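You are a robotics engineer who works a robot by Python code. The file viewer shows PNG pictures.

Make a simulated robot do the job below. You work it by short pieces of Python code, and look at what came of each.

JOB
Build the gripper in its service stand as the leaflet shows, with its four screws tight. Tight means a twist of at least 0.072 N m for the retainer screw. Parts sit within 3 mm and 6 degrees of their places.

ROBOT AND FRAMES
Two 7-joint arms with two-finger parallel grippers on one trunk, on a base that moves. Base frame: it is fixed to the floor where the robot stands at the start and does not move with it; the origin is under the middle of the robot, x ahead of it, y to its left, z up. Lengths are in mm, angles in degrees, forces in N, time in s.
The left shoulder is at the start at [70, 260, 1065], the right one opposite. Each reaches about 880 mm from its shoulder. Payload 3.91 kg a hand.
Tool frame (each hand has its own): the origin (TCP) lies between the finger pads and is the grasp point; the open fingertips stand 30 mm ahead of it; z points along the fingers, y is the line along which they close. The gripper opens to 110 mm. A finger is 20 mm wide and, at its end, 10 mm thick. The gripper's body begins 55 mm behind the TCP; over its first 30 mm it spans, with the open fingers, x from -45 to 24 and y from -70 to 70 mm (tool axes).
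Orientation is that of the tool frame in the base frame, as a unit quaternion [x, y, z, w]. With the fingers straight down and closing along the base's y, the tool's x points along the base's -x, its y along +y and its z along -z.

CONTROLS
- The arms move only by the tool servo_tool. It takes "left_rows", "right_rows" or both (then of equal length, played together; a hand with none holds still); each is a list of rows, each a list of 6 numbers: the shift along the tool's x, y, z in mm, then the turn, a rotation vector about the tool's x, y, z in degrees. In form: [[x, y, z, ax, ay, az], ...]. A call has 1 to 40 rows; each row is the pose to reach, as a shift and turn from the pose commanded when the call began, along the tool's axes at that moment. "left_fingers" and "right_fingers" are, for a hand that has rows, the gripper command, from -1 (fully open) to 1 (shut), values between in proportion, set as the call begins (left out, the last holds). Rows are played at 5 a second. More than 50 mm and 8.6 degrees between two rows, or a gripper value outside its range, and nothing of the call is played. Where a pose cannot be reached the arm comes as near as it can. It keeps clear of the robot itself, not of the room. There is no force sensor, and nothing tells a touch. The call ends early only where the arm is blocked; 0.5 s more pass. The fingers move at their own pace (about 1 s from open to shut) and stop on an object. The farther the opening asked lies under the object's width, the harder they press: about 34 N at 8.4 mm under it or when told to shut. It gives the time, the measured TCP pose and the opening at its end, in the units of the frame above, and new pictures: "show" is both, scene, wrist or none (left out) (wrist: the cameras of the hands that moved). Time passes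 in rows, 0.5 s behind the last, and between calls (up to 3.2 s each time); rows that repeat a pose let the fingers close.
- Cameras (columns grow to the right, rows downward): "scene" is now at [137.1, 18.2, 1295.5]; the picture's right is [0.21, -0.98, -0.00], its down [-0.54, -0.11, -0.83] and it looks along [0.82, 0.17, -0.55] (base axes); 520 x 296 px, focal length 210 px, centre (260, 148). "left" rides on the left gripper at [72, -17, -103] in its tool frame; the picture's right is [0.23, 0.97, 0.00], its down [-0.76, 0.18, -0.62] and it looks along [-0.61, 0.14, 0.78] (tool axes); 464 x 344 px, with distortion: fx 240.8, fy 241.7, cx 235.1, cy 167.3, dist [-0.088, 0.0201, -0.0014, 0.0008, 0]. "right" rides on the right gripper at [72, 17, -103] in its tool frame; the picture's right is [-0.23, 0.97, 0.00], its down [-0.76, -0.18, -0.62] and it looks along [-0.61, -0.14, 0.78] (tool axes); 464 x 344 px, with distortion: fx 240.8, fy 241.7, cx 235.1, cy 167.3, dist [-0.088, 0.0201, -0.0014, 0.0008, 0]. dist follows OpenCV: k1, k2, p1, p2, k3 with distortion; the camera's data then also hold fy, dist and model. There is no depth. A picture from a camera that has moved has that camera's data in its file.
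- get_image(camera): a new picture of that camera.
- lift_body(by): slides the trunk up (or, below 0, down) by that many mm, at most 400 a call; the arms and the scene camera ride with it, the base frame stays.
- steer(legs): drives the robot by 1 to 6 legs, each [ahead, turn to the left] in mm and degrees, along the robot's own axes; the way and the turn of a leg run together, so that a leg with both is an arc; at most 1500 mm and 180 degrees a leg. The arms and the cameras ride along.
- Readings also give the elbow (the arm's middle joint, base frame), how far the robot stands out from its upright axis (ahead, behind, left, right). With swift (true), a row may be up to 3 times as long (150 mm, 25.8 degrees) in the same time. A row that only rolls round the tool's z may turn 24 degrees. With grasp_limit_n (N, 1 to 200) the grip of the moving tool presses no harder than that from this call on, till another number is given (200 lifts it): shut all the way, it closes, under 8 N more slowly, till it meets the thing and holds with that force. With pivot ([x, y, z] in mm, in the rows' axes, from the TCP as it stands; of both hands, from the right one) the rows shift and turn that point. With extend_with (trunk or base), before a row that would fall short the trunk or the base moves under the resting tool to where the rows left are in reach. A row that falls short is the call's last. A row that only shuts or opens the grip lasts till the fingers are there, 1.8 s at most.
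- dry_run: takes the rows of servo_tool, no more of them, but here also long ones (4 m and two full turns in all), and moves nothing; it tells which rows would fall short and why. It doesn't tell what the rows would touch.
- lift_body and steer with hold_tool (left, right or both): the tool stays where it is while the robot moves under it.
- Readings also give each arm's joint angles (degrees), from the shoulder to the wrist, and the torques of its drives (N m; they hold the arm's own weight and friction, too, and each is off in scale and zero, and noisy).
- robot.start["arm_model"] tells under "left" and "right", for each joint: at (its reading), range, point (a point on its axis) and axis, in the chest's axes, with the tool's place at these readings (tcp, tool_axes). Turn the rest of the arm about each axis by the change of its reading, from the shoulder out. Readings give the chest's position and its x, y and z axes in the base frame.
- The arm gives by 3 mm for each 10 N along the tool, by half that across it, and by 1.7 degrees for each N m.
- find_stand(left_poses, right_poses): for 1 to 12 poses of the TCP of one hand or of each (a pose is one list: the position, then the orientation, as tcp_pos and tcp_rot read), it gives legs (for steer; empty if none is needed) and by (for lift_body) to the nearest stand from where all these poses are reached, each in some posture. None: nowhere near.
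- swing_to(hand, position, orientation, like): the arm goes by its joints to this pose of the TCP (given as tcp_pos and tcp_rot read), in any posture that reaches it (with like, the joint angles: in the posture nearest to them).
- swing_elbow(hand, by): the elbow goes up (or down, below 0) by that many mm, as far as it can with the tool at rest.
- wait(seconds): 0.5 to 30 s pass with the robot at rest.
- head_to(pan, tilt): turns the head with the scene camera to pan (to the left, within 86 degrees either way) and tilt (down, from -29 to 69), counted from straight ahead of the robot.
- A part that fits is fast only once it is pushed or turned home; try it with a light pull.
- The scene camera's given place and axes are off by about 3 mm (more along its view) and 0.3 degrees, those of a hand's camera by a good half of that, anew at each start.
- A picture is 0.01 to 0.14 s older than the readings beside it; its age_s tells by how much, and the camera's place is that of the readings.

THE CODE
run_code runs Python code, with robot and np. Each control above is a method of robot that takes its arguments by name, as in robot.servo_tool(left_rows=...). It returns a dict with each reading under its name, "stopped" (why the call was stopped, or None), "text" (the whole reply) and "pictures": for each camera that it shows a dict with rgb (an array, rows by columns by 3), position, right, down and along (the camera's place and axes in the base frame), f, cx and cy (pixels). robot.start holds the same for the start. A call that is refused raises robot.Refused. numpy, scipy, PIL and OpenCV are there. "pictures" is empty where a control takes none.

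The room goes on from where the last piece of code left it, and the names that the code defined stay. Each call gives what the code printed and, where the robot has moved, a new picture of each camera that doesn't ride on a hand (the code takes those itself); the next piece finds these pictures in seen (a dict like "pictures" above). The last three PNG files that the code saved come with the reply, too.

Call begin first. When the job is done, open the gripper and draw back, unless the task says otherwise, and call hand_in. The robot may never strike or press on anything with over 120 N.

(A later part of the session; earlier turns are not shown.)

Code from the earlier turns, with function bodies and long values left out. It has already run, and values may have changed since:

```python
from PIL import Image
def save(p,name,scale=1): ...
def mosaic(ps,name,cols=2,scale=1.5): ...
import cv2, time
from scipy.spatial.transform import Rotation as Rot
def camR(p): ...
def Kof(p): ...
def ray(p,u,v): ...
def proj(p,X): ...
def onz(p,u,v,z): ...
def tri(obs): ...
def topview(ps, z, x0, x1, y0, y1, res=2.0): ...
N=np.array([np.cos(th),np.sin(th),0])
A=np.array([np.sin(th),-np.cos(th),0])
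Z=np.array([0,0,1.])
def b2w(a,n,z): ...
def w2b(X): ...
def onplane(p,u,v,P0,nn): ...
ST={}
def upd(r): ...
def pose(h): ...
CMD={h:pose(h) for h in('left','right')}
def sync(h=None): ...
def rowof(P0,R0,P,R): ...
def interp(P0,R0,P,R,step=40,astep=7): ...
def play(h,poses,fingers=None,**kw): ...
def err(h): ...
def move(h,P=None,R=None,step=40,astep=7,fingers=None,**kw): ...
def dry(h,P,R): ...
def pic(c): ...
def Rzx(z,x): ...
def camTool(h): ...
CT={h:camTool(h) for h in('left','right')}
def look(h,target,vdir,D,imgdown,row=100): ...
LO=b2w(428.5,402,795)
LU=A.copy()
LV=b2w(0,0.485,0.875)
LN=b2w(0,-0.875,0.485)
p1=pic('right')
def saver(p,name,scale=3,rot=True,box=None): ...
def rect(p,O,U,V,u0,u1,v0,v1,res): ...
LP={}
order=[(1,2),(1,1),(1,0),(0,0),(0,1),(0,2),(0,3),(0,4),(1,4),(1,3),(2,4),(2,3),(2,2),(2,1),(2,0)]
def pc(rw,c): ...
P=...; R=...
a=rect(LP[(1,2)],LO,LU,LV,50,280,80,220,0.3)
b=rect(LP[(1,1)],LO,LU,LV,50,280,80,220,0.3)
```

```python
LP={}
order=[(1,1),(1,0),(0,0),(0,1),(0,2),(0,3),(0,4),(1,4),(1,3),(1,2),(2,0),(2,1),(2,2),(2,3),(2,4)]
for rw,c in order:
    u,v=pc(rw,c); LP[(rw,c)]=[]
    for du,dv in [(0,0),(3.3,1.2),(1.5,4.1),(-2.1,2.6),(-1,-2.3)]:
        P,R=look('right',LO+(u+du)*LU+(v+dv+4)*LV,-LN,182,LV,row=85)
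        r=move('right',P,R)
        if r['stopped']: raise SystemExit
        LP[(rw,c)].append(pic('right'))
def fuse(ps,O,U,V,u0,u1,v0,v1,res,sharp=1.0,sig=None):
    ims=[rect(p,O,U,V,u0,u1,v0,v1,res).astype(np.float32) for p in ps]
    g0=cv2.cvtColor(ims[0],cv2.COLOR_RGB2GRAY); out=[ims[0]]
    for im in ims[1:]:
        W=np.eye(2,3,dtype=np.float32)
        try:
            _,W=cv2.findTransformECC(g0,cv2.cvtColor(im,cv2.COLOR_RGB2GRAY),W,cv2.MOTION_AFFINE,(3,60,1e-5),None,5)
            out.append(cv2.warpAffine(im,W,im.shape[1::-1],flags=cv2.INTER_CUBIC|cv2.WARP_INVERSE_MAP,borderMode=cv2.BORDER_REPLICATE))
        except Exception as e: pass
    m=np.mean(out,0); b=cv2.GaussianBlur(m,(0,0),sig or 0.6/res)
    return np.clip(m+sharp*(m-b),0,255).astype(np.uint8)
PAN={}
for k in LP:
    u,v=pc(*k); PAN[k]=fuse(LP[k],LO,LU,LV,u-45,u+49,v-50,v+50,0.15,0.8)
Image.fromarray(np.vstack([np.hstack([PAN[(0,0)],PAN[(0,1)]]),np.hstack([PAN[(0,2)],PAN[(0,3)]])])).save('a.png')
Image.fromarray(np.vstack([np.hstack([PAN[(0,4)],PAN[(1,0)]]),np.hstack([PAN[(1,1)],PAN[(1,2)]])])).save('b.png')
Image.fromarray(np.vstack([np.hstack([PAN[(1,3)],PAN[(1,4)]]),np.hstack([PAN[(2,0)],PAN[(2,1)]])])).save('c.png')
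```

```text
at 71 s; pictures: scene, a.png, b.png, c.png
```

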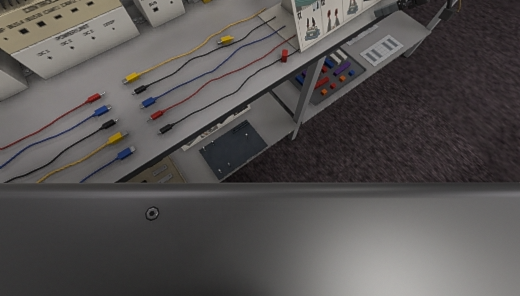

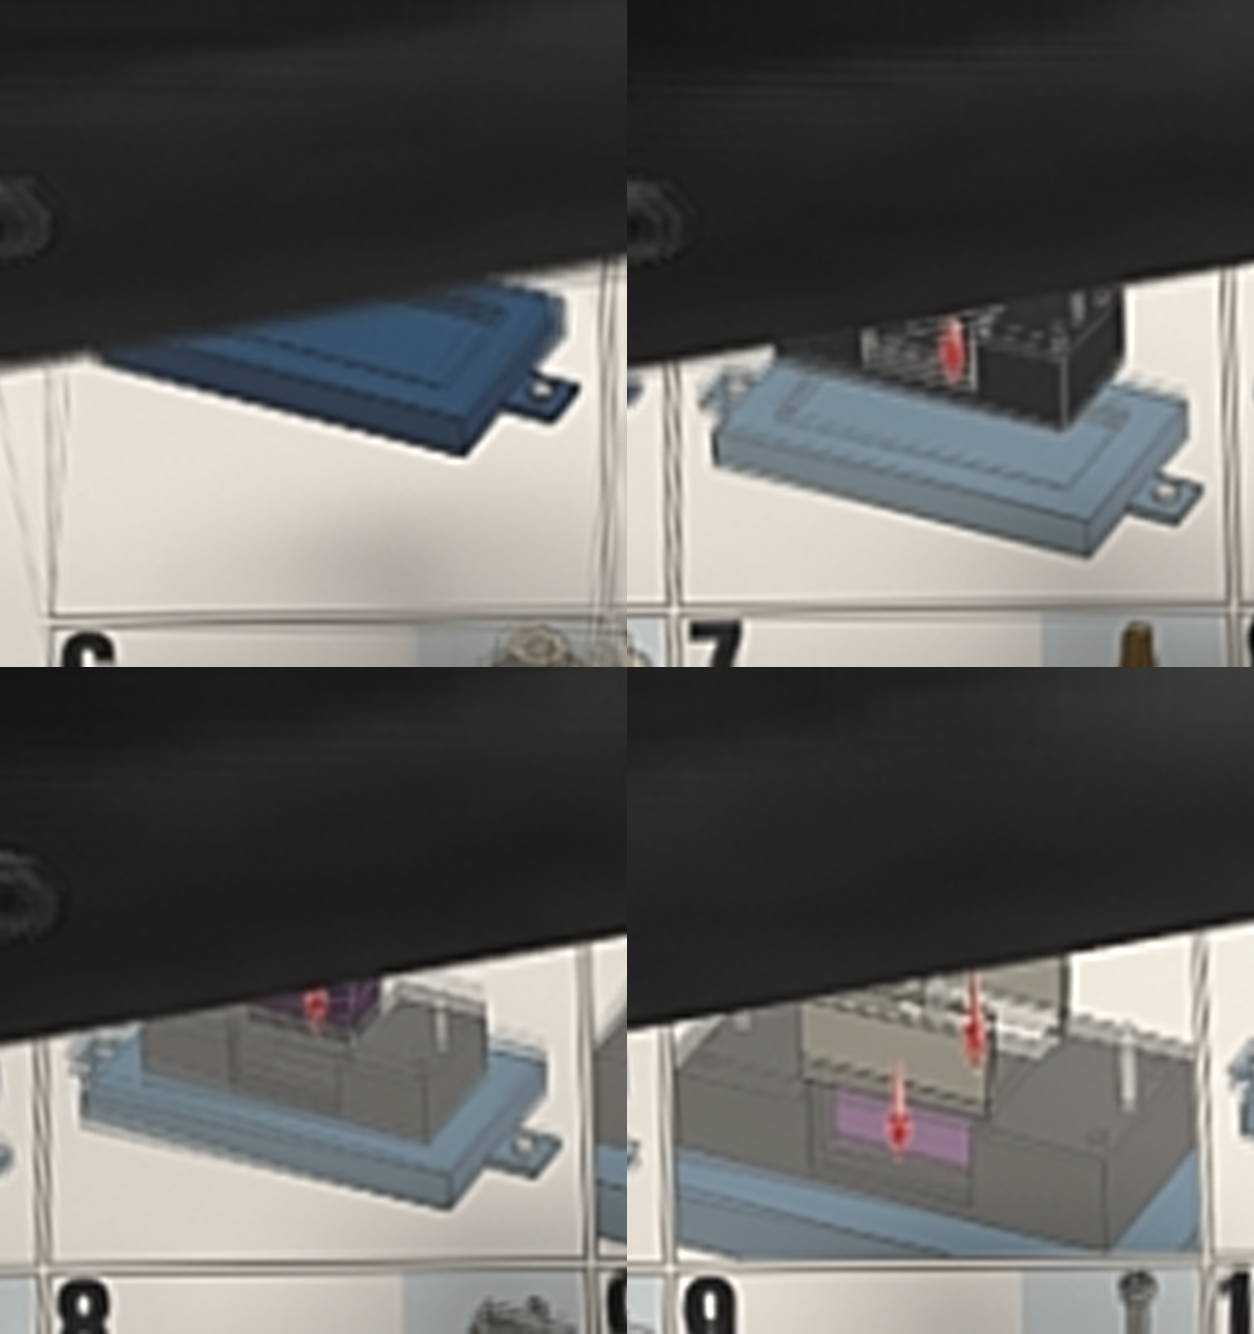

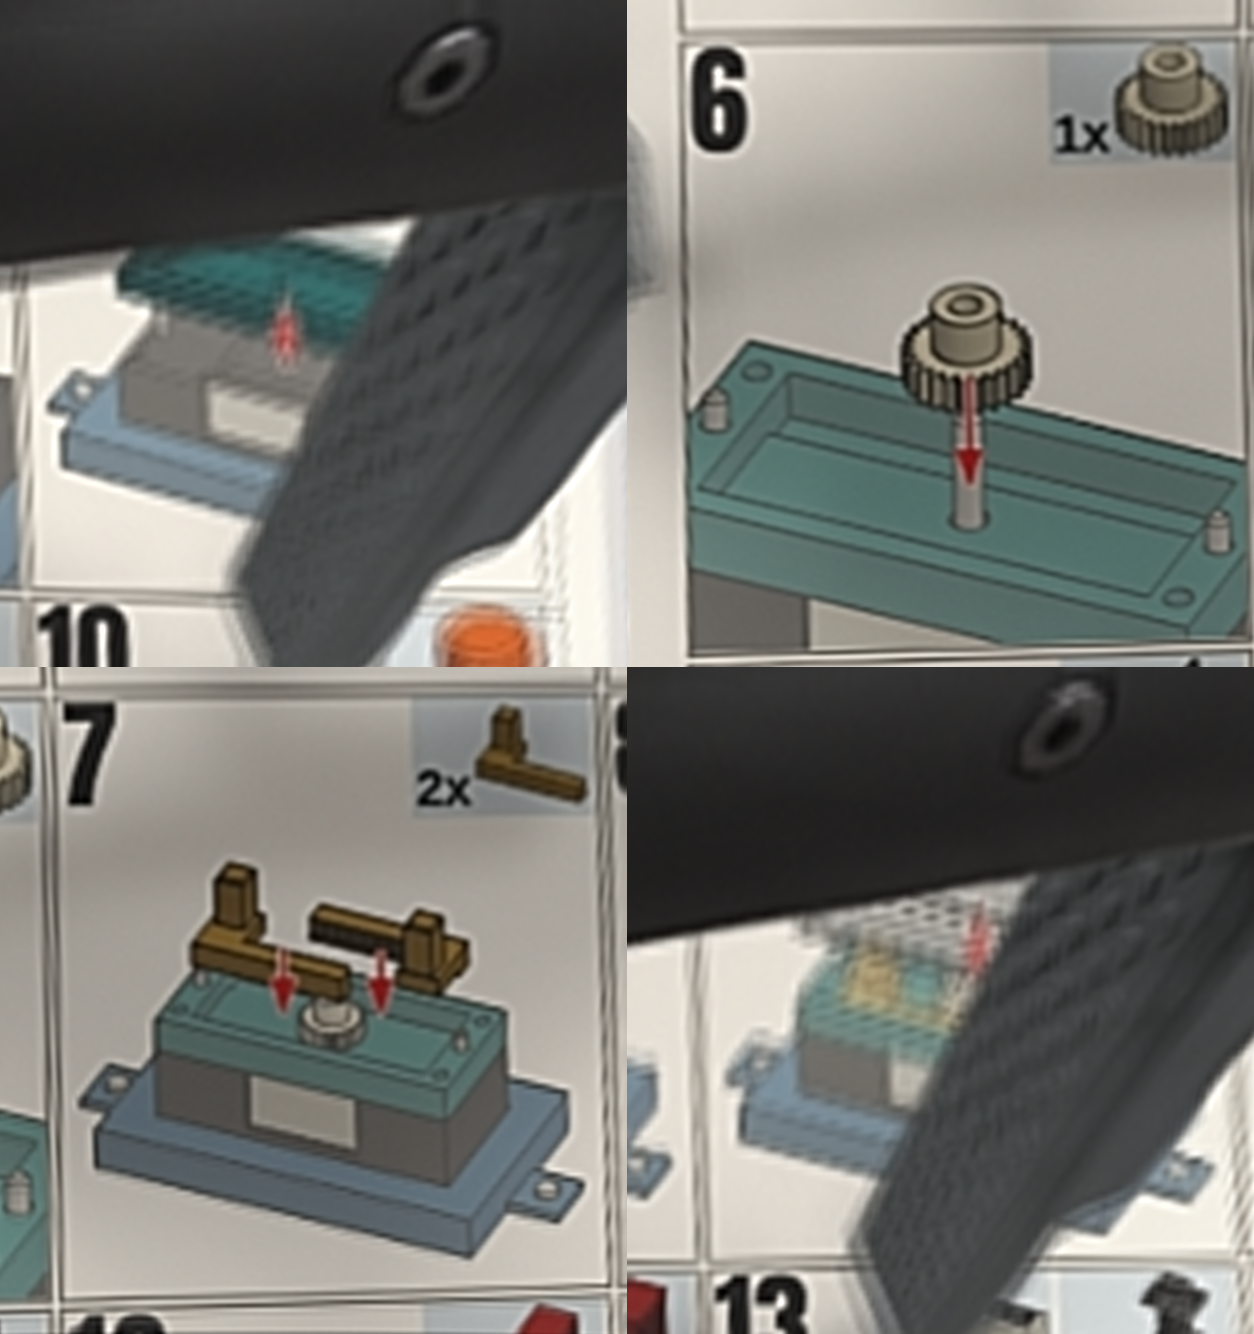

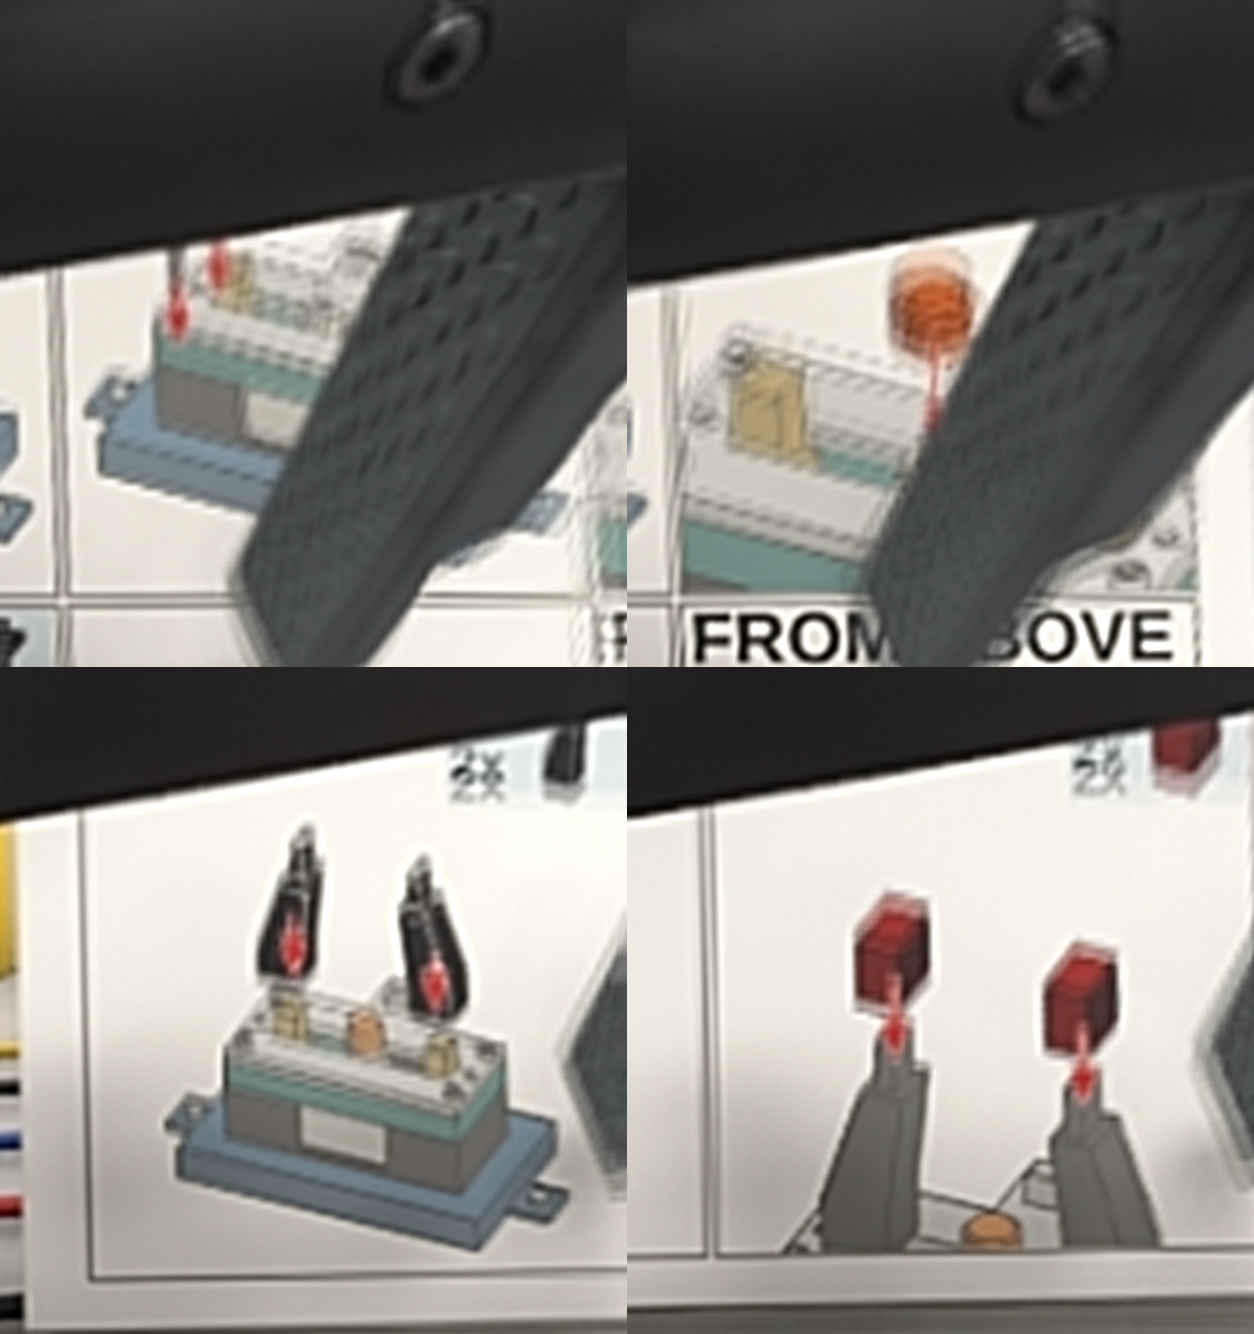

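```python
for k,nm in [((2,2),'a.png'),((2,3),'b.png'),((2,4),'c.png')]:
    u,v=pc(*k); Image.fromarray(fuse(LP[k],LO,LU,LV,u-45,u+52,v-52,v+48,0.1,0.8)).save(nm)
```

```text
at 71 s; pictures: a.png, b.png, c.png
```

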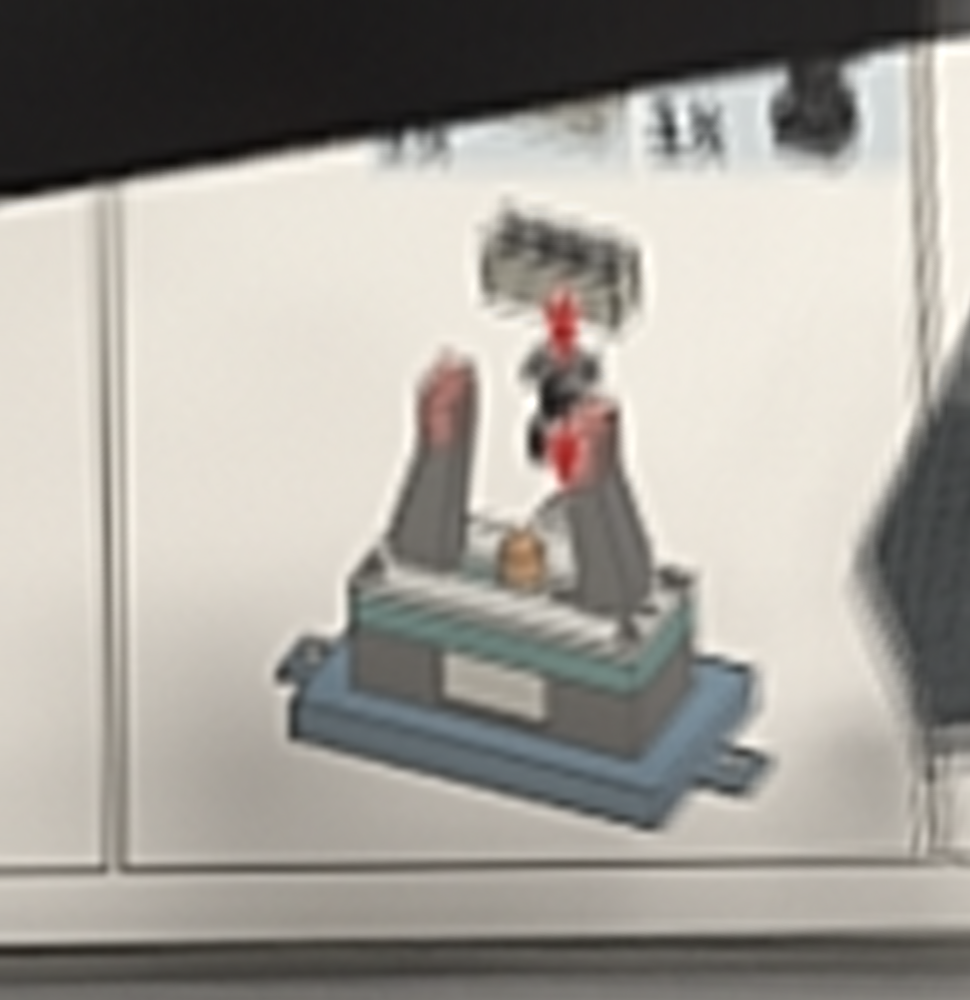

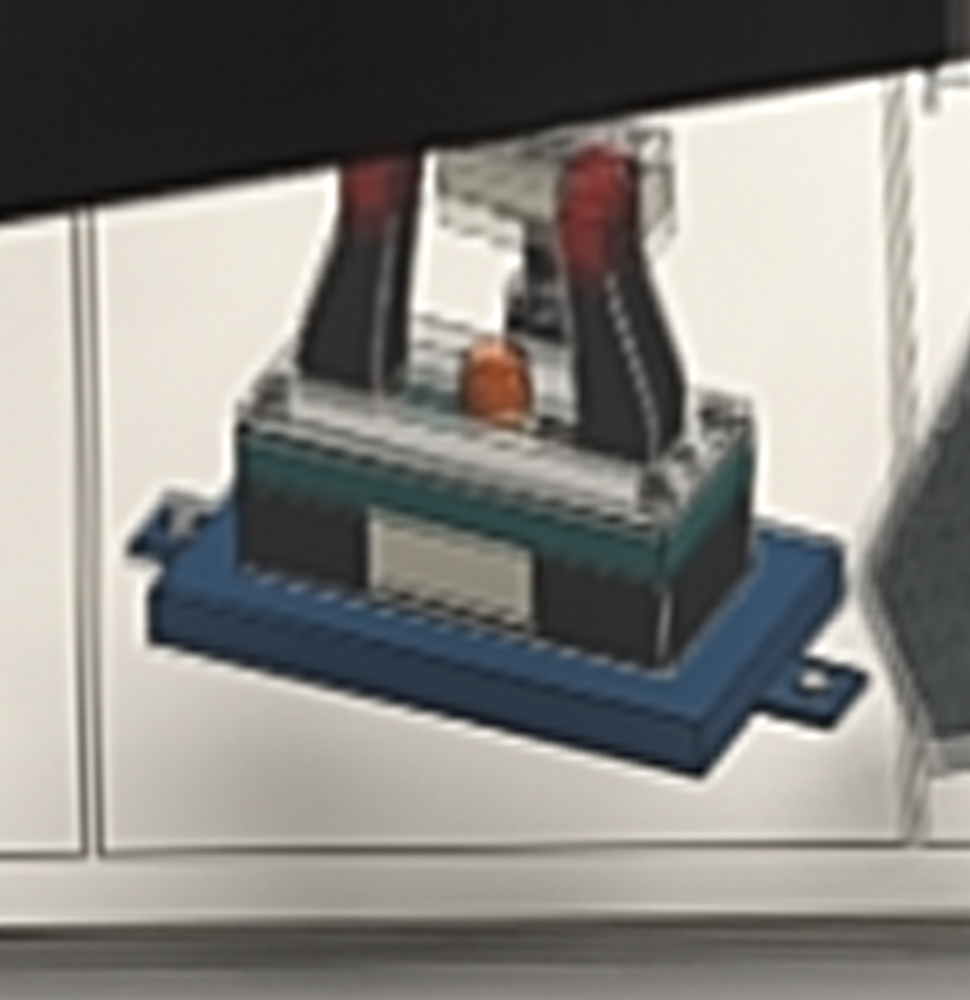

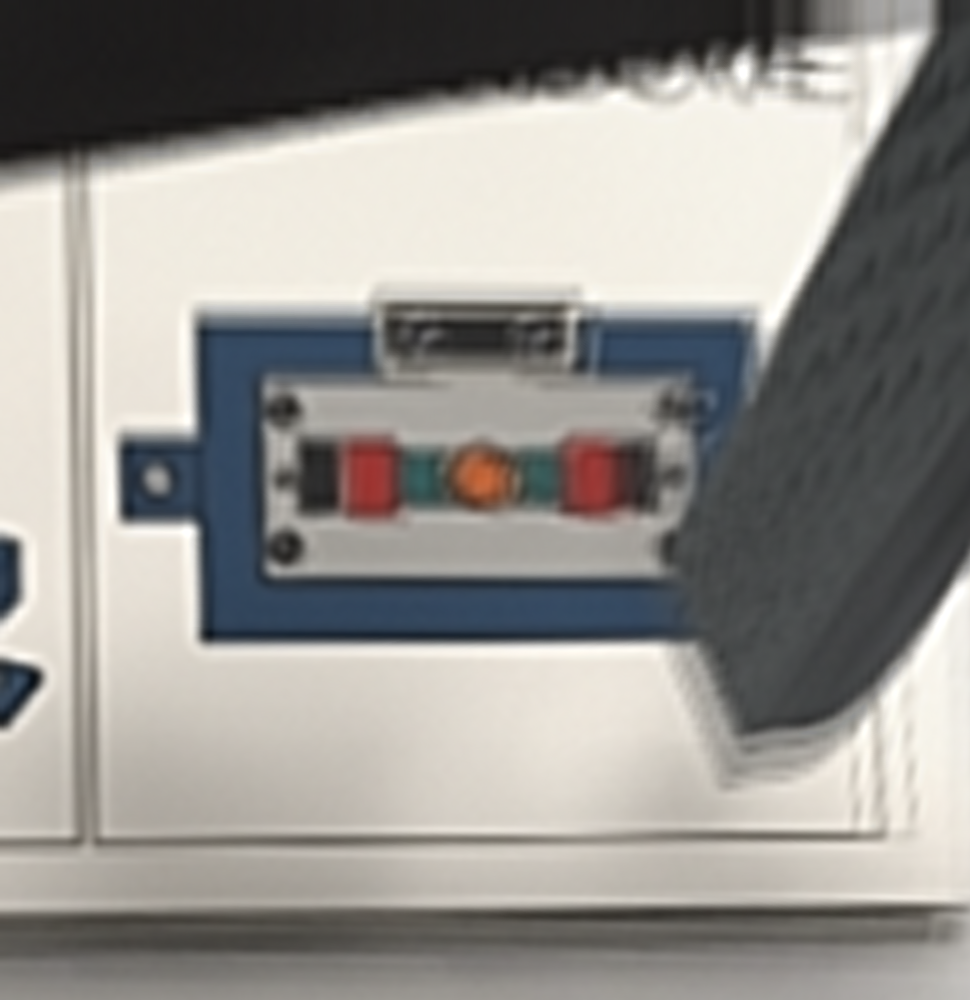

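```python
print(err('right'), ST['right_joint angles'],ST['trunk travel left (down, up)'])
for k in order:
    u,v=pc(*k)
    print(k,[np.round([(p['position']-LO)@LU-u,(p['position']-LO)@LV-v,(p['position']-LO)@LN],1).tolist() for p in LP[k][::2]], proj(LP[k][0],LO+u*LU+v*LV))
```

```text
(array([-50.48,   9.17, -55.28]), array([ 0.71, -0.44,  0.22])) [-66.8, 146.2, 15.2, 69.3, 12.2, 23.3, 106.9] [-575.0, 365.0]
(1, 1) [[-1.2, 2.1, 183.0], [0.1, 6.9, 182.0], [-2.1, -0.1, 183.6]] [[233.41  82.24]]
(1, 0) [[27.3, 1.1, 185.7], [29.1, 4.0, 184.8], [26.8, -1.2, 184.4]] [[273.03  83.84]]
(0, 0) [[25.1, -86.0, 186.5], [27.4, -83.1, 186.9], [26.1, -90.2, 185.1]] [[264.96 192.08]]
(0, 1) [[28.6, -85.8, 186.6], [27.6, -83.4, 185.7], [25.7, -91.0, 184.0]] [[268.76 191.68]]
(0, 2) [[28.8, -85.9, 185.4], [27.3, -84.0, 185.5], [25.7, -88.9, 184.2]] [[268.6  192.46]]
(0, 3) [[-1.0, -87.9, 182.6], [0.6, -87.9, 185.9], [-1.0, -93.9, 183.8]] [[234.03 195.81]]
(0, 4) [[-69.6, -93.4, 186.2], [-69.7, -89.8, 187.5], [-72.6, -95.5, 184.0]] [[155.11 197.03]]
(1, 4) [[-70.1, -92.5, 184.2], [-69.7, -87.6, 185.7], [-70.7, -95.1, 184.7]] [[154.2  196.76]]
(1, 3) [[-70.4, -91.3, 186.1], [-68.4, -86.5, 183.8], [-71.4, -93.9, 186.3]] [[154.15 194.9 ]]
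(1, 2) [[-71.0, -91.4, 185.0], [-68.9, -87.5, 185.3], [-72.6, -94.1, 182.8]] [[153.25 195.18]]
(2, 0) [[-19.8, -63.9, 185.1], [-17.1, -59.0, 186.1], [-19.0, -64.9, 186.6]] [[211.32 164.91]]
(2, 1) [[-16.9, -63.4, 184.9], [-17.9, -59.2, 185.4], [-19.7, -66.2, 184.8]] [[213.96 163.87]]
(2, 2) [[-19.2, -63.0, 186.2], [-16.6, -59.5, 187.5], [-20.9, -65.2, 184.3]] [[211.91 163.59]]
(2, 3) [[-17.7, -65.3, 185.6], [-18.2, -59.6, 186.3], [-20.3, -64.5, 186.8]] [[213.1  166.46]]
(2, 4) [[-38.6, -64.9, 186.4], [-37.6, -60.7, 186.8], [-40.5, -65.6, 186.9]] [[188.07 165.86]]
at 71 s; pictures: none, as the robot has not moved
```

```python
sync()
AM=robot.start['arm_model']
def fk(h,q,full=False):
    m=AM[h]; R=np.eye(3); t=np.zeros(3); pts=[]; axs=[]
    for i in range(7):
        ax=np.array(m['axis'][i],float); ax/=np.linalg.norm(ax); p=np.array(m['point'][i],float)
        pts.append(R@p+t); axs.append(R@ax)
        Ri=Rot.from_rotvec(ax*np.radians(q[i]-m['at'][i])).as_matrix()
        t=R@(p-Ri@p)+t; R=R@Ri
    P=R@np.array(m['tcp'])+t; RR=R@np.array(m['tool_axes']).T
    return (P,RR,np.array(pts),np.array(axs)) if full else (P,RR)
def chest(): return np.array(ST['chest position']), np.array(ST['chest axes']).T
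C,CR=chest()
P,R=fk('right',ST['right_joint angles']); print(C+CR@P, pose('right')[0], R-pose('right')[1])
for h in AM: print(fk(h,[0]*7,True))
def play(h,poses,fingers=None,tol=3,**kw):
    r=None
    for i in range(0,len(poses),40):
        ch=poses[i:i+40]; P0,R0=CMD[h]
        rows=[[float(x) for x in rowof(P0,R0,P,R)] for P,R in ch]
        a={h+'_rows':rows}
        if fingers is not None: a[h+'_fingers']=float(fingers)
        a.update(kw)
        r=upd(robot.servo_tool(**a))
        CMD[h]=ch[-1]
        e,ea=err(h)
        first=r['text'].split('clock:')[0].strip()
        if first: print('TEXT:',first)
        if r['stopped'] or np.linalg.norm(e)>tol or np.linalg.norm(ea)>tol:
            print('OFF',r['stopped'],e,ea); print(r['text'][:300]); r['off']=True; break
    return r
r=move('right',CMD['right'][0]+60*LN); print(r['text'])
```

```text
[ 731.14 -391.79  846.23] [ 732.3 -391.9  845.8] [[ 0.  0.  0.]
 [ 0.  0. -0.]
 [-0. -0.  0.]]
(array([  69.79,  260.16, -877.92]), array([[-1., -0.,  0.],
       [-0.,  1., -0.],
       [-0., -0., -1.]]), array([[  69.8 ,  187.9 ,    0.1 ],
       [  69.81,  260.3 ,    0.09],
       [  69.82,  260.22, -113.4 ],
       [ 100.84,  260.12, -378.29],
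       [  69.82,  260.12, -610.35],
       [  69.8 ,  260.18, -687.92],
       [  69.79,  260.16, -742.92]]), array([[ 0., -1.,  0.],
       [ 1.,  0.,  0.],
       [-0.,  0.,  1.],
       [ 0., -1.,  0.],
       [ 1.,  0.,  0.],
       [ 0., -1.,  0.],
       [-0.,  0.,  1.]]))
(array([  69.95, -260.09, -877.96]), array([[-1.,  0.,  0.],
       [ 0.,  1., -0.],
       [-0., -0., -1.]]), array([[  69.8 , -187.7 ,    0.1 ],
       [  69.8 , -260.  ,    0.1 ],
       [  69.88, -260.01, -113.43],
       [ 100.85, -260.08, -378.32],
       [  69.83, -260.1 , -610.44],
       [  69.84, -260.08, -687.96],
       [  69.86, -260.09, -742.96]]), array([[ 0., -1.,  0.],
       [-1., -0., -0.],
       [ 0., -0., -1.],
       [-0., -1.,  0.],
       [-1.,  0., -0.],
       [-0., -1.,  0.],
       [ 0., -0., -1.]]))
clock: 71.9
left_tcp_pos: [571.7, 273.0, 1033.3]
left_tcp_rot: [0.0, 1.0, 0.0, 0.0]
left_width: 110.2
left_joint angles: [130.7, 23.4, -122.5, 80.5, -83.7, 38.4, 138.4]
left_joint torques: [19.89, -2.02, 4.84, -3.5, -0.02, -0.02, -0.07]
left_elbow: [351.3, 384.3, 1283.3]
right_tcp_pos: [689.5, -421.1, 874.7]
right_tcp_rot: [-0.389, 0.849, 0.073, 0.351]
right_width: 109.9
right_joint angles: [-57.8, 138.3, 15.6, 79.6, 5.0, 22.9, 99.2]
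right_joint torques: [23.61, 6.99, 3.87, -6.76, 1.02, -0.3, 0.0]
right_elbow: [329.5, -506.4, 1191.4]
right joints allow a turn about the tool's z of: [90.0, -280.0]
trunk travel left (down, up): [-575.0, 365.0]
robot x, y, heading: [-1.0, 5.0, 0.1]
stands out: [755.0, 284.0, 470.0, 581.0]
chest position: [0.2, 0.6, 1065.5]
chest axes: [[1.0, 0.0002, -0.0006], [-0.0002, 1.0, -0.0003], [0.0006, 0.0003, 1.0]]
head pan, tilt: [0.0, 68.8]
at 72 s; pictures: scene
```

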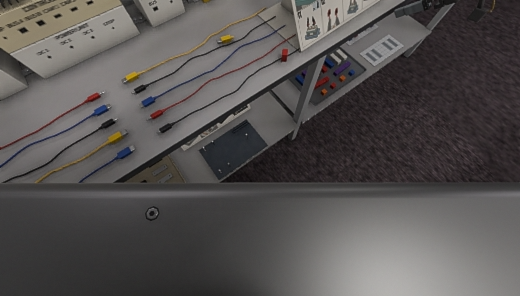

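```python
from scipy.optimize import least_squares
RNG={h:np.array(AM[h]['range'],float) for h in AM}
def ik(h,P,R,q0,C=None,CR=None,w=0.3):
    if C is None: C,CR=chest()
    Pl=CR.T@(np.array(P)-C); Rl=CR.T@R
    lo,hi=RNG[h].T; mid=(lo+hi)/2; half=(hi-lo)/2
    def f(q):
        p,r=fk(h,q)
        return np.r_[p-Pl,200*Rot.from_matrix(r@Rl.T).as_rotvec(),w*((q-mid)/half)**3*np.array([1,1,1,1,1,1,0.3])]
    s=least_squares(f,np.clip(q0,lo+1,hi-1),bounds=(lo,hi),max_nfev=80)
    e=np.linalg.norm(s.fun[:6]); mg=np.minimum(s.x-lo,hi-s.x)
    return s.x,e,mg.min()
def iks(h,P,R,n=12,C=None,CR=None):
    rng=np.random.default_rng(0); out=[]
    for i in range(n):
        q,e,m=ik(h,P,R,rng.uniform(*RNG[h].T),C,CR)
        if e<0.5 and not any(np.abs(q-o[0]).max()<8 for o in out): out.append((q,m))
    return sorted(out,key=lambda o:-o[1])
t0=time.time()
for k in [(0,0),(0,4),(2,0),(2,4)]:
    u,v=pc(*k); P,R=look('right',LO+u*LU+v*LV,-LN,182,LV,row=85)
    print(k,[(np.round(q).tolist(),round(m)) for q,m in iks('right',P,R)])
print(time.time()-t0)
```

```text
(0, 0) [([120.0, 24.0, -103.0, 91.0, -54.0, 4.0, 115.0], 30)]
(0, 4) []
(2, 0) [([90.0, 38.0, -81.0, 114.0, -65.0, -22.0, 111.0], 19), ([-64.0, 147.0, 57.0, 115.0, -35.0, -16.0, 119.0], 0)]
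(2, 4) [([94.0, 31.0, -89.0, 27.0, -60.0, 24.0, 44.0], 24), ([74.0, 19.0, 31.0, 27.0, -61.0, -76.0, -19.0], 23), ([86.0, 8.0, 52.0, 24.0, 63.0, -72.0, -139.0], 21), ([90.0, 10.0, 61.0, 18.0, 65.0, -62.0, -144.0], 16)]
11.279812335968018
at 72 s; pictures: none, as the robot has not moved
```

```python
Rl=CMD['right'][1]
r=move('right',b2w(640,30,1060))
P=b2w(620,50,1080)
sol=iks('right',P,Rl); print([(np.round(q).tolist(),round(m)) for q,m in sol])
try:
    r=upd(robot.swing_to(hand='right',position=P.tolist(),orientation=Rot.from_matrix(Rl).as_quat().tolist(),like=sol[0][0].tolist())); print(r['text'])
except robot.Refused as e: print('refused',e)
sync()
robot.head_to(pan=-25,tilt=30);
```

```text
OFF None [ 0.63  1.23 -2.8 ] [ 0.09 -0.19 -0.02]
clock: 74.1
left_tcp_pos: [571.2, 272.5, 1033.7]
left_tcp_rot: [0.0, 1.0, 0.0, 0.001]
left_width: 110.2
left_joint angles: [130.8, 23.4, -122.5, 80.4, -83.7, 38.5, 138.3]
left_joint torques: [20.35, -1.81, 4.98, -3.5, -0.01, -0.07, -0.04]
left_elbow: [352.8, 387.9, 1284.3]
right_tcp_pos: [403.7, -49
[([29.0, 116.0, -9.0, 119.0, -48.0, 34.0, 87.0], 25)]
clock: 75.7
left_tcp_pos: [571.5, 272.5, 1033.6]
left_tcp_rot: [0.0, 1.0, 0.0, 0.001]
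left_width: 110.2
left_joint angles: [130.8, 23.4, -122.5, 80.4, -83.7, 38.5, 138.3]
left_joint torques: [19.76, -1.88, 4.75, -3.57, -0.07, -0.01, -0.05]
left_elbow: [352.8, 387.9, 1284.3]
right_tcp_pos: [407.4, -469.2, 1079.9]
right_tcp_rot: [-0.388, 0.848, 0.074, 0.354]
right_width: 109.9
right_joint angles: [29.3, 115.3, -8.6, 119.3, -49.0, 33.5, 86.9]
right_joint torques: [4.21, 15.09, 5.85, -5.84, 1.06, -0.07, 0.01]
right_elbow: [22.3, -602.0, 1216.9]
trunk travel left (down, up): [-575.0, 365.0]
robot x, y, heading: [-1.0, 5.0, 0.1]
stands out: [625.0, 284.0, 470.0, 684.0]
chest position: [-1.2, 0.1, 1064.0]
chest axes: [[1.0, 0.0, -0.0002], [0.0, 1.0, 0.0001], [0.0002, -0.0001, 1.0]]
head pan, tilt: [0.0, 68.8]
at 77 s; pictures: scene
```

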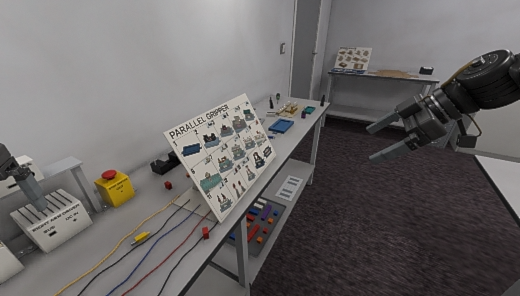

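```python
r=move('right',b2w(560,200,1080),tol=5)
print(ST['right_joint angles'])
r=upd(robot.swing_elbow(hand='right',by=-150)); print(ST['right_joint angles'],ST['right_elbow'],err('right'))
for k in [(0,0),(0,2),(0,3),(0,4),(1,4),(2,4),(2,0)]:
    u,v=pc(*k); P,R=look('right',LO+u*LU+v*LV,-LN,182,LV,row=85)
    print(k,dry('right',P,R))
```

```text
[-8.6, 128.0, 20.6, 123.1, -30.5, 18.7, 110.0]
[-61.2, 112.7, 102.5, 121.6, -76.9, 14.0, 105.0] [219.9, -595.2, 1155.6] (array([ 0.29, -0.38, -0.6 ]), array([-0.1 ,  0.06, -0.13]))
(0, 0) right hand would fall short: row 5 (row 5: joint 1, 2 at its end (1 is at the shoulder); short by 61.0 mm and 0.0 degrees; another posture of the arm reaches the last pose; with extend_with the robot looks for a place from which the rows are in reach)
(0, 2) right hand would fall short: row 5 (row 5: joint 1, 2 at its end (1 is at the shoulder); short by 35.0 mm and 0.0 degrees; another posture of the arm reaches the last pose; with extend_with the robot looks for a place from which the rows are in reach)
(0, 3) right hand would fall short: row 6 (row 6: joint 1, 2 at its end (1 is at the shoulder); short by 55.0 mm and 0.0 degrees; another posture of the arm reaches the last pose; with extend_with the robot looks for a place from which the rows are in reach)
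(0, 4) right hand would fall short: row 6, 7 (row 6: joint 2 at its end (1 is at the shoulder); short by 44.0 mm and 0.0 degrees; no clear posture reaches the last pose from here; it does with the base 100.0 mm ahead and 0.0 to the left; it does with the tool turned by [-14.0, -19.0, -19.0] degrees about the base axes; with extend_with the robot looks for a place from which the rows are in reach)
(1, 4) right hand would fall short: row 6 (row 6: joint 1, 2 at its end (1 is at the shoulder); short by 40.0 mm and 0.0 degrees; another posture of the arm reaches the last pose; with extend_with the robot looks for a place from which the rows are in reach)
(2, 4) right hand would fall short: row 6 (row 6: joint 1, 2 at its end (1 is at the shoulder); short by 18.0 mm and 0.0 degrees; another posture of the arm reaches the last pose; with extend_with the robot looks for a place from which the rows are in reach)
(2, 0) every row is in reach
at 81 s; pictures: scene
```

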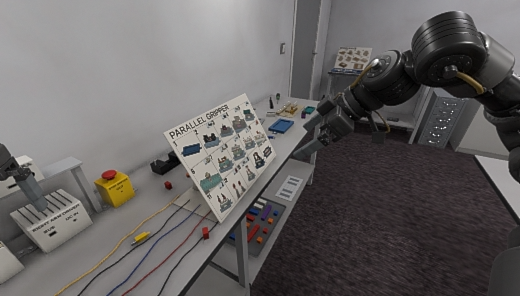

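```python
def swing(h,P,R,like=None):
    a=dict(hand=h,position=[float(x) for x in P],orientation=Rot.from_matrix(R).as_quat().tolist())
    if like is not None: a['like']=[float(x) for x in like]
    try:
        r=upd(robot.swing_to(**a))
    except robot.Refused as e:
        print('refused',e); return None
    CMD[h]=(np.array(P,float),R)
    if r['stopped']: print('STOP',r['stopped']); sync(h)
    print('swung',ST[h+'_joint angles'],err(h)); return r
P=b2w(600,220,1130)
q,e,m=ik('right',P,Rl,[110,25,-95,110,-55,0,110]); print(q,e,m)
r=swing('right',P,Rl,q)
for k in [(0,0),(0,2),(0,3),(0,4),(1,4),(2,4),(2,0)]:
    u,v=pc(*k); P,R=look('right',LO+u*LU+v*LV,-LN,182,LV,row=85)
    print(k,dry('right',P,R))
```

```text
[ 139.23   61.58 -103.43  106.35  -69.16   21.95   96.74] 0.0004017979388341458 14.844107817402147
swung [139.8, 61.7, -104.5, 106.6, -68.4, 22.0, 97.0] (array([-0.61, -0.49,  1.1 ]), array([ 0.14, -0.05,  0.03]))
(0, 0) every row is in reach
(0, 2) every row is in reach
(0, 3) every row is in reach
(0, 4) right hand would fall short: row 6 (row 6: joint 3 at its end (1 is at the shoulder); short by 28.0 mm and 0.0 degrees; no clear posture reaches the last pose from here; it does with the base 100.0 mm ahead and 0.0 to the left; it does with the tool turned by [-14.0, -18.0, -19.0] degrees about the base axes; with extend_with the robot looks for a place from which the rows are in reach)
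(1, 4) every row is in reach
(2, 4) every row is in reach
(2, 0) every row is in reach
at 88 s; pictures: scene
```

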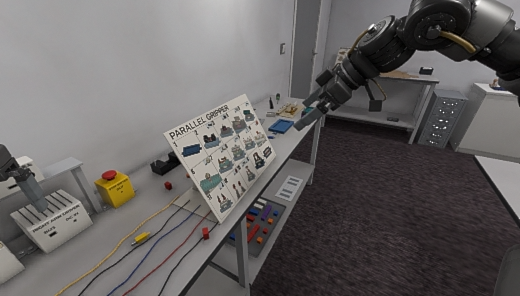

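```python
class Off(Exception): pass
def mv(h,P=None,R=None,**kw):
    r=move(h,P,R,**kw)
    if r.get('off'): raise Off()
    return r
def shoot(k,vd=None):
    u,v=pc(*k); L=[]
    for du,dv in [(0,0),(3.3,1.2),(1.5,4.1),(-2.1,2.6),(-1,-2.3)]:
        P,R=look('right',LO+(u+du)*LU+(v+dv+4)*LV,-LN if vd is None else vd,182 if vd is None else 200,LV,row=85)
        mv('right',P,R,tol=6,step=30)
        if du==0: robot.wait(seconds=0.5)
        L.append(pic('right'))
    LP[k]=L
for k in [(0,0),(0,1),(0,2),(0,3),(1,3),(1,2),(2,0),(2,1),(2,2),(2,3),(2,4),(1,4)]:
    shoot(k)
shoot((0,4),-LN+0.3*A)
for k in LP:
    u,v=pc(*k); PAN[k]=fuse(LP[k],LO,LU,LV,u-45,u+49,v-50,v+50,0.15,0.8)
Image.fromarray(np.vstack([np.hstack([PAN[(0,0)],PAN[(0,1)]]),np.hstack([PAN[(0,2)],PAN[(0,3)]])])).save('a.png')
Image.fromarray(np.vstack([np.hstack([PAN[(0,4)],PAN[(1,2)]]),np.hstack([PAN[(1,3)],PAN[(1,4)]])])).save('b.png')
Image.fromarray(np.vstack([np.hstack([PAN[(2,0)],PAN[(2,1)]]),np.hstack([PAN[(2,2)],PAN[(2,3)]])])).save('c.png')
```

```text
at 143 s; pictures: scene, a.png, b.png, c.png
```

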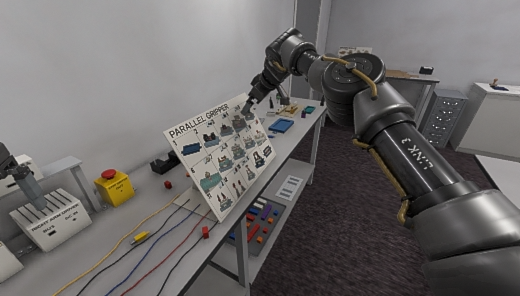

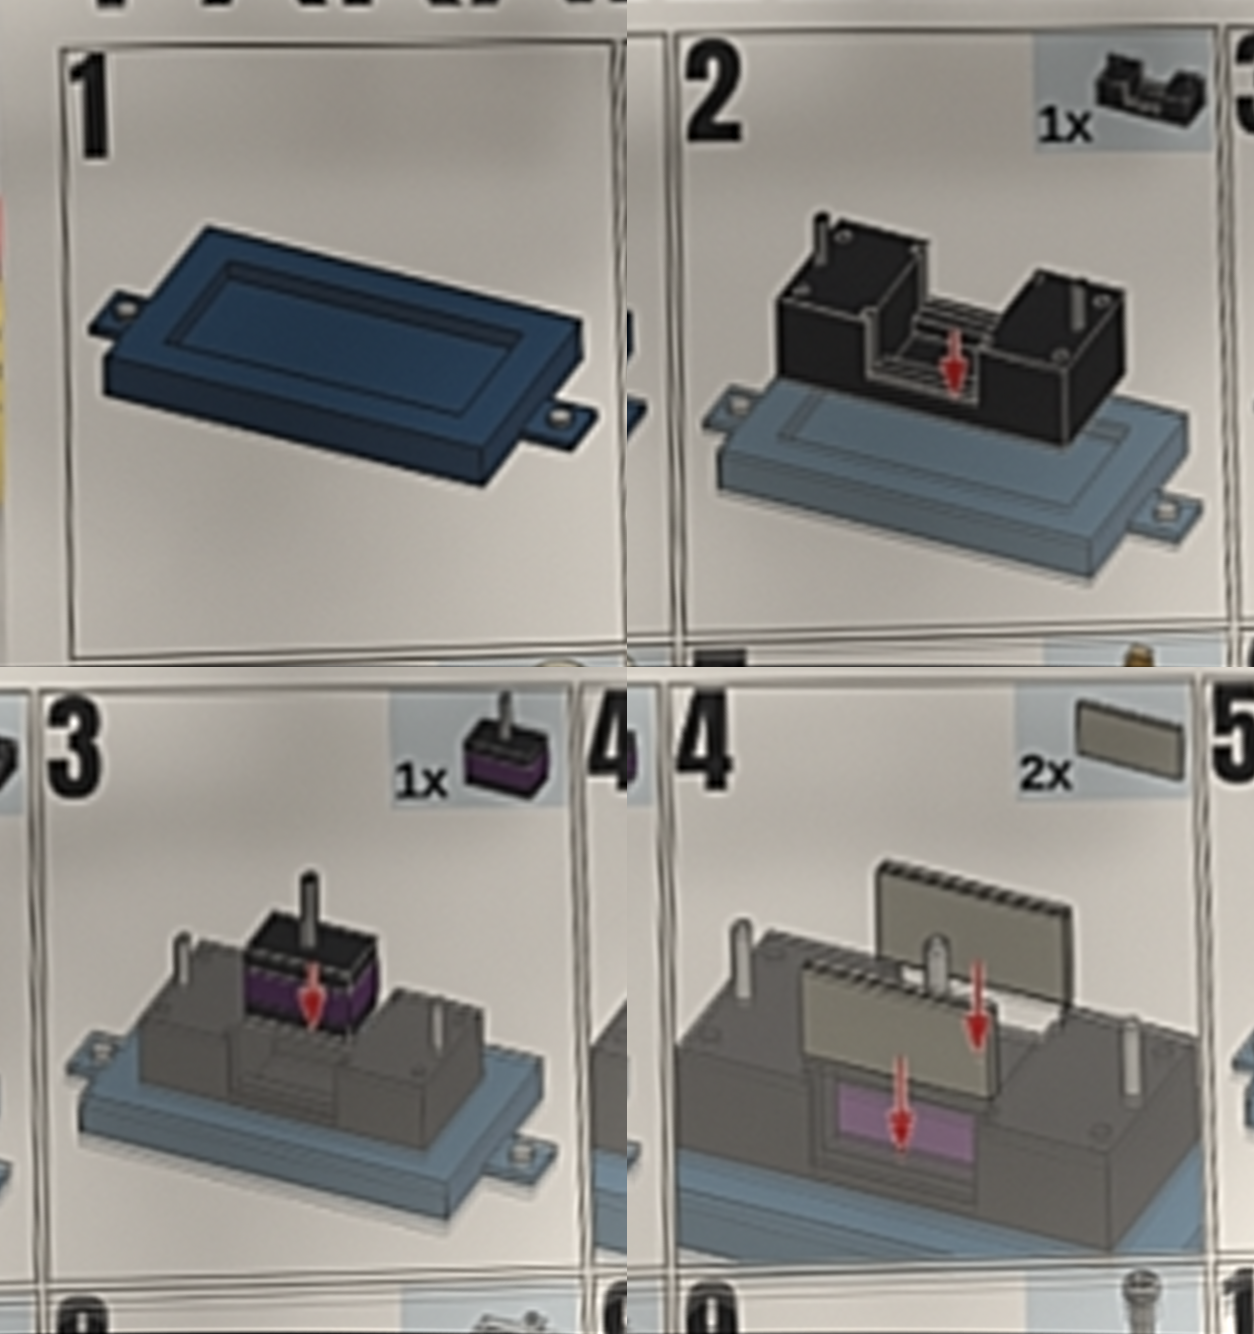

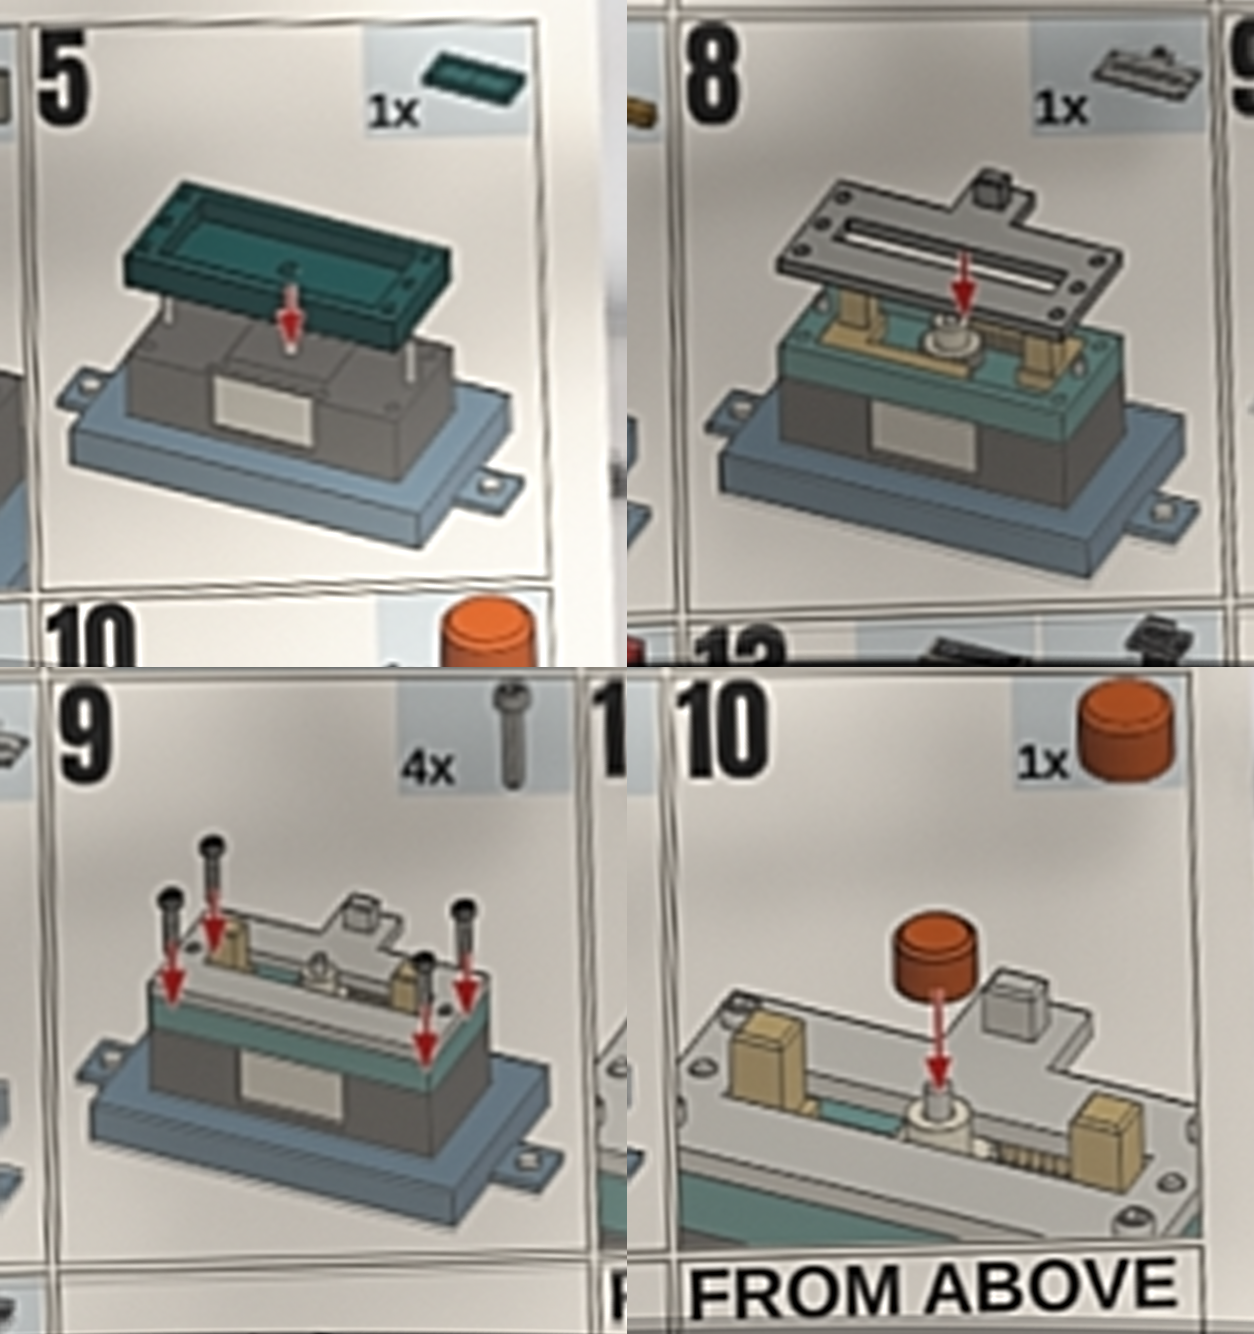

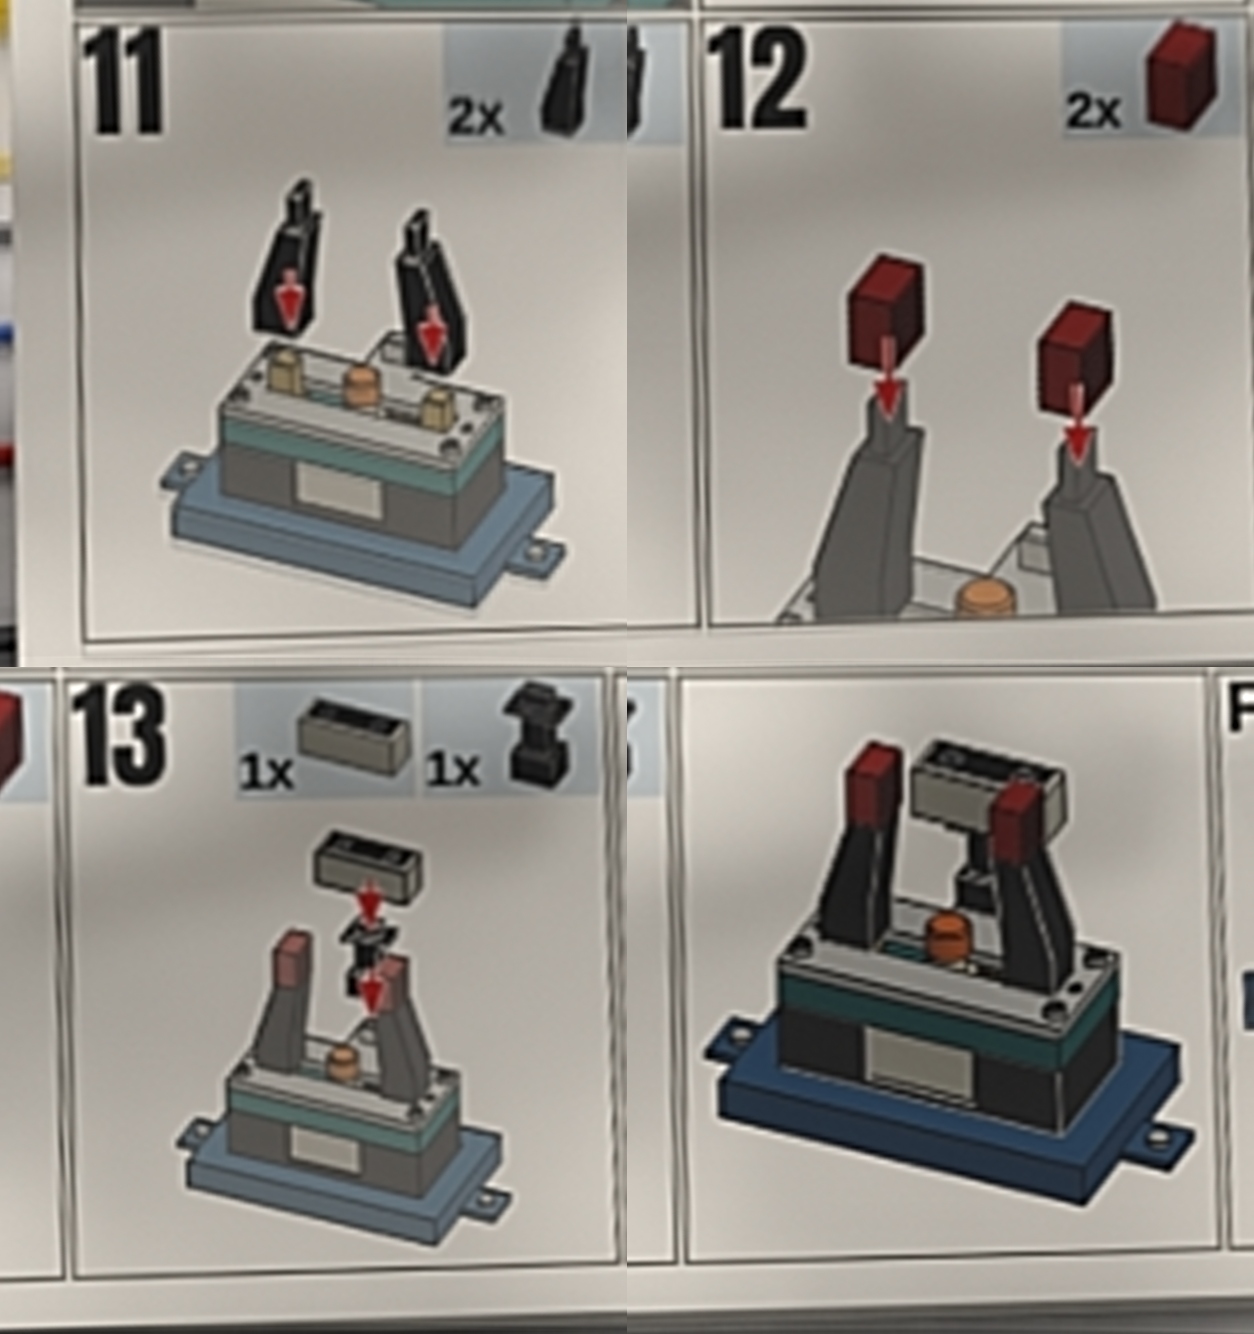

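```python
u,v=pc(2,4); Image.fromarray(fuse(LP[(2,4)],LO,LU,LV,u-45,u+52,v-52,v+48,0.1,0.8)).save('b.png')
def Rdown(yaw,tilt=0):
    # yaw (deg, bench frame): 0 = camera toward the aisle (tool x = -N); positive = to the left (ccw)
    f=Rot.from_euler('z',yaw,degrees=True).apply(N)
    R=Rzx(-Z,-f)
    return R@Rot.from_euler('y',tilt,degrees=True).as_matrix()
mv('right',CMD['right'][0]+120*LN,tol=6)
mv('right',b2w(640,250,1130),tol=6)
r=upd(robot.lift_body(by=250)); sync(); print(r['text'])
r=robot.head_to(pan=-12,tilt=42); ps=r['pictures']['scene']; save(ps,'a.png',3)
```

```text
clock: 149.7
left_tcp_pos: [572.0, 272.3, 1283.6]
left_tcp_rot: [0.0, 1.0, 0.0, 0.0]
left_width: 110.2
left_joint angles: [130.8, 23.3, -122.6, 80.3, -83.7, 38.6, 138.3]
left_joint torques: [20.26, -1.65, 4.91, -3.24, -0.11, -0.1, -0.04]
left_elbow: [350.9, 386.2, 1533.3]
right_tcp_pos: [582.5, -368.0, 1380.9]
right_tcp_rot: [-0.301, 0.88, -0.039, 0.365]
right_width: 109.9
right_joint angles: [138.3, 54.7, -105.9, 103.6, -71.8, 6.6, 104.5]
right_joint torques: [17.79, -9.22, 6.57, -5.41, 0.82, -0.3, 0.0]
right_elbow: [236.8, -551.7, 1487.9]
trunk travel left (down, up): [-825.0, 115.0]
robot x, y, heading: [-1.0, 5.0, 0.1]
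stands out: [640.0, 284.0, 469.0, 629.0]
chest position: [1.0, -0.9, 1313.6]
chest axes: [[1.0, 0.0, -0.0004], [0.0, 1.0, 0.0003], [0.0004, -0.0003, 1.0]]
head pan, tilt: [-24.9, 30.0]
at 151 s; pictures: scene, b.png, a.png
```

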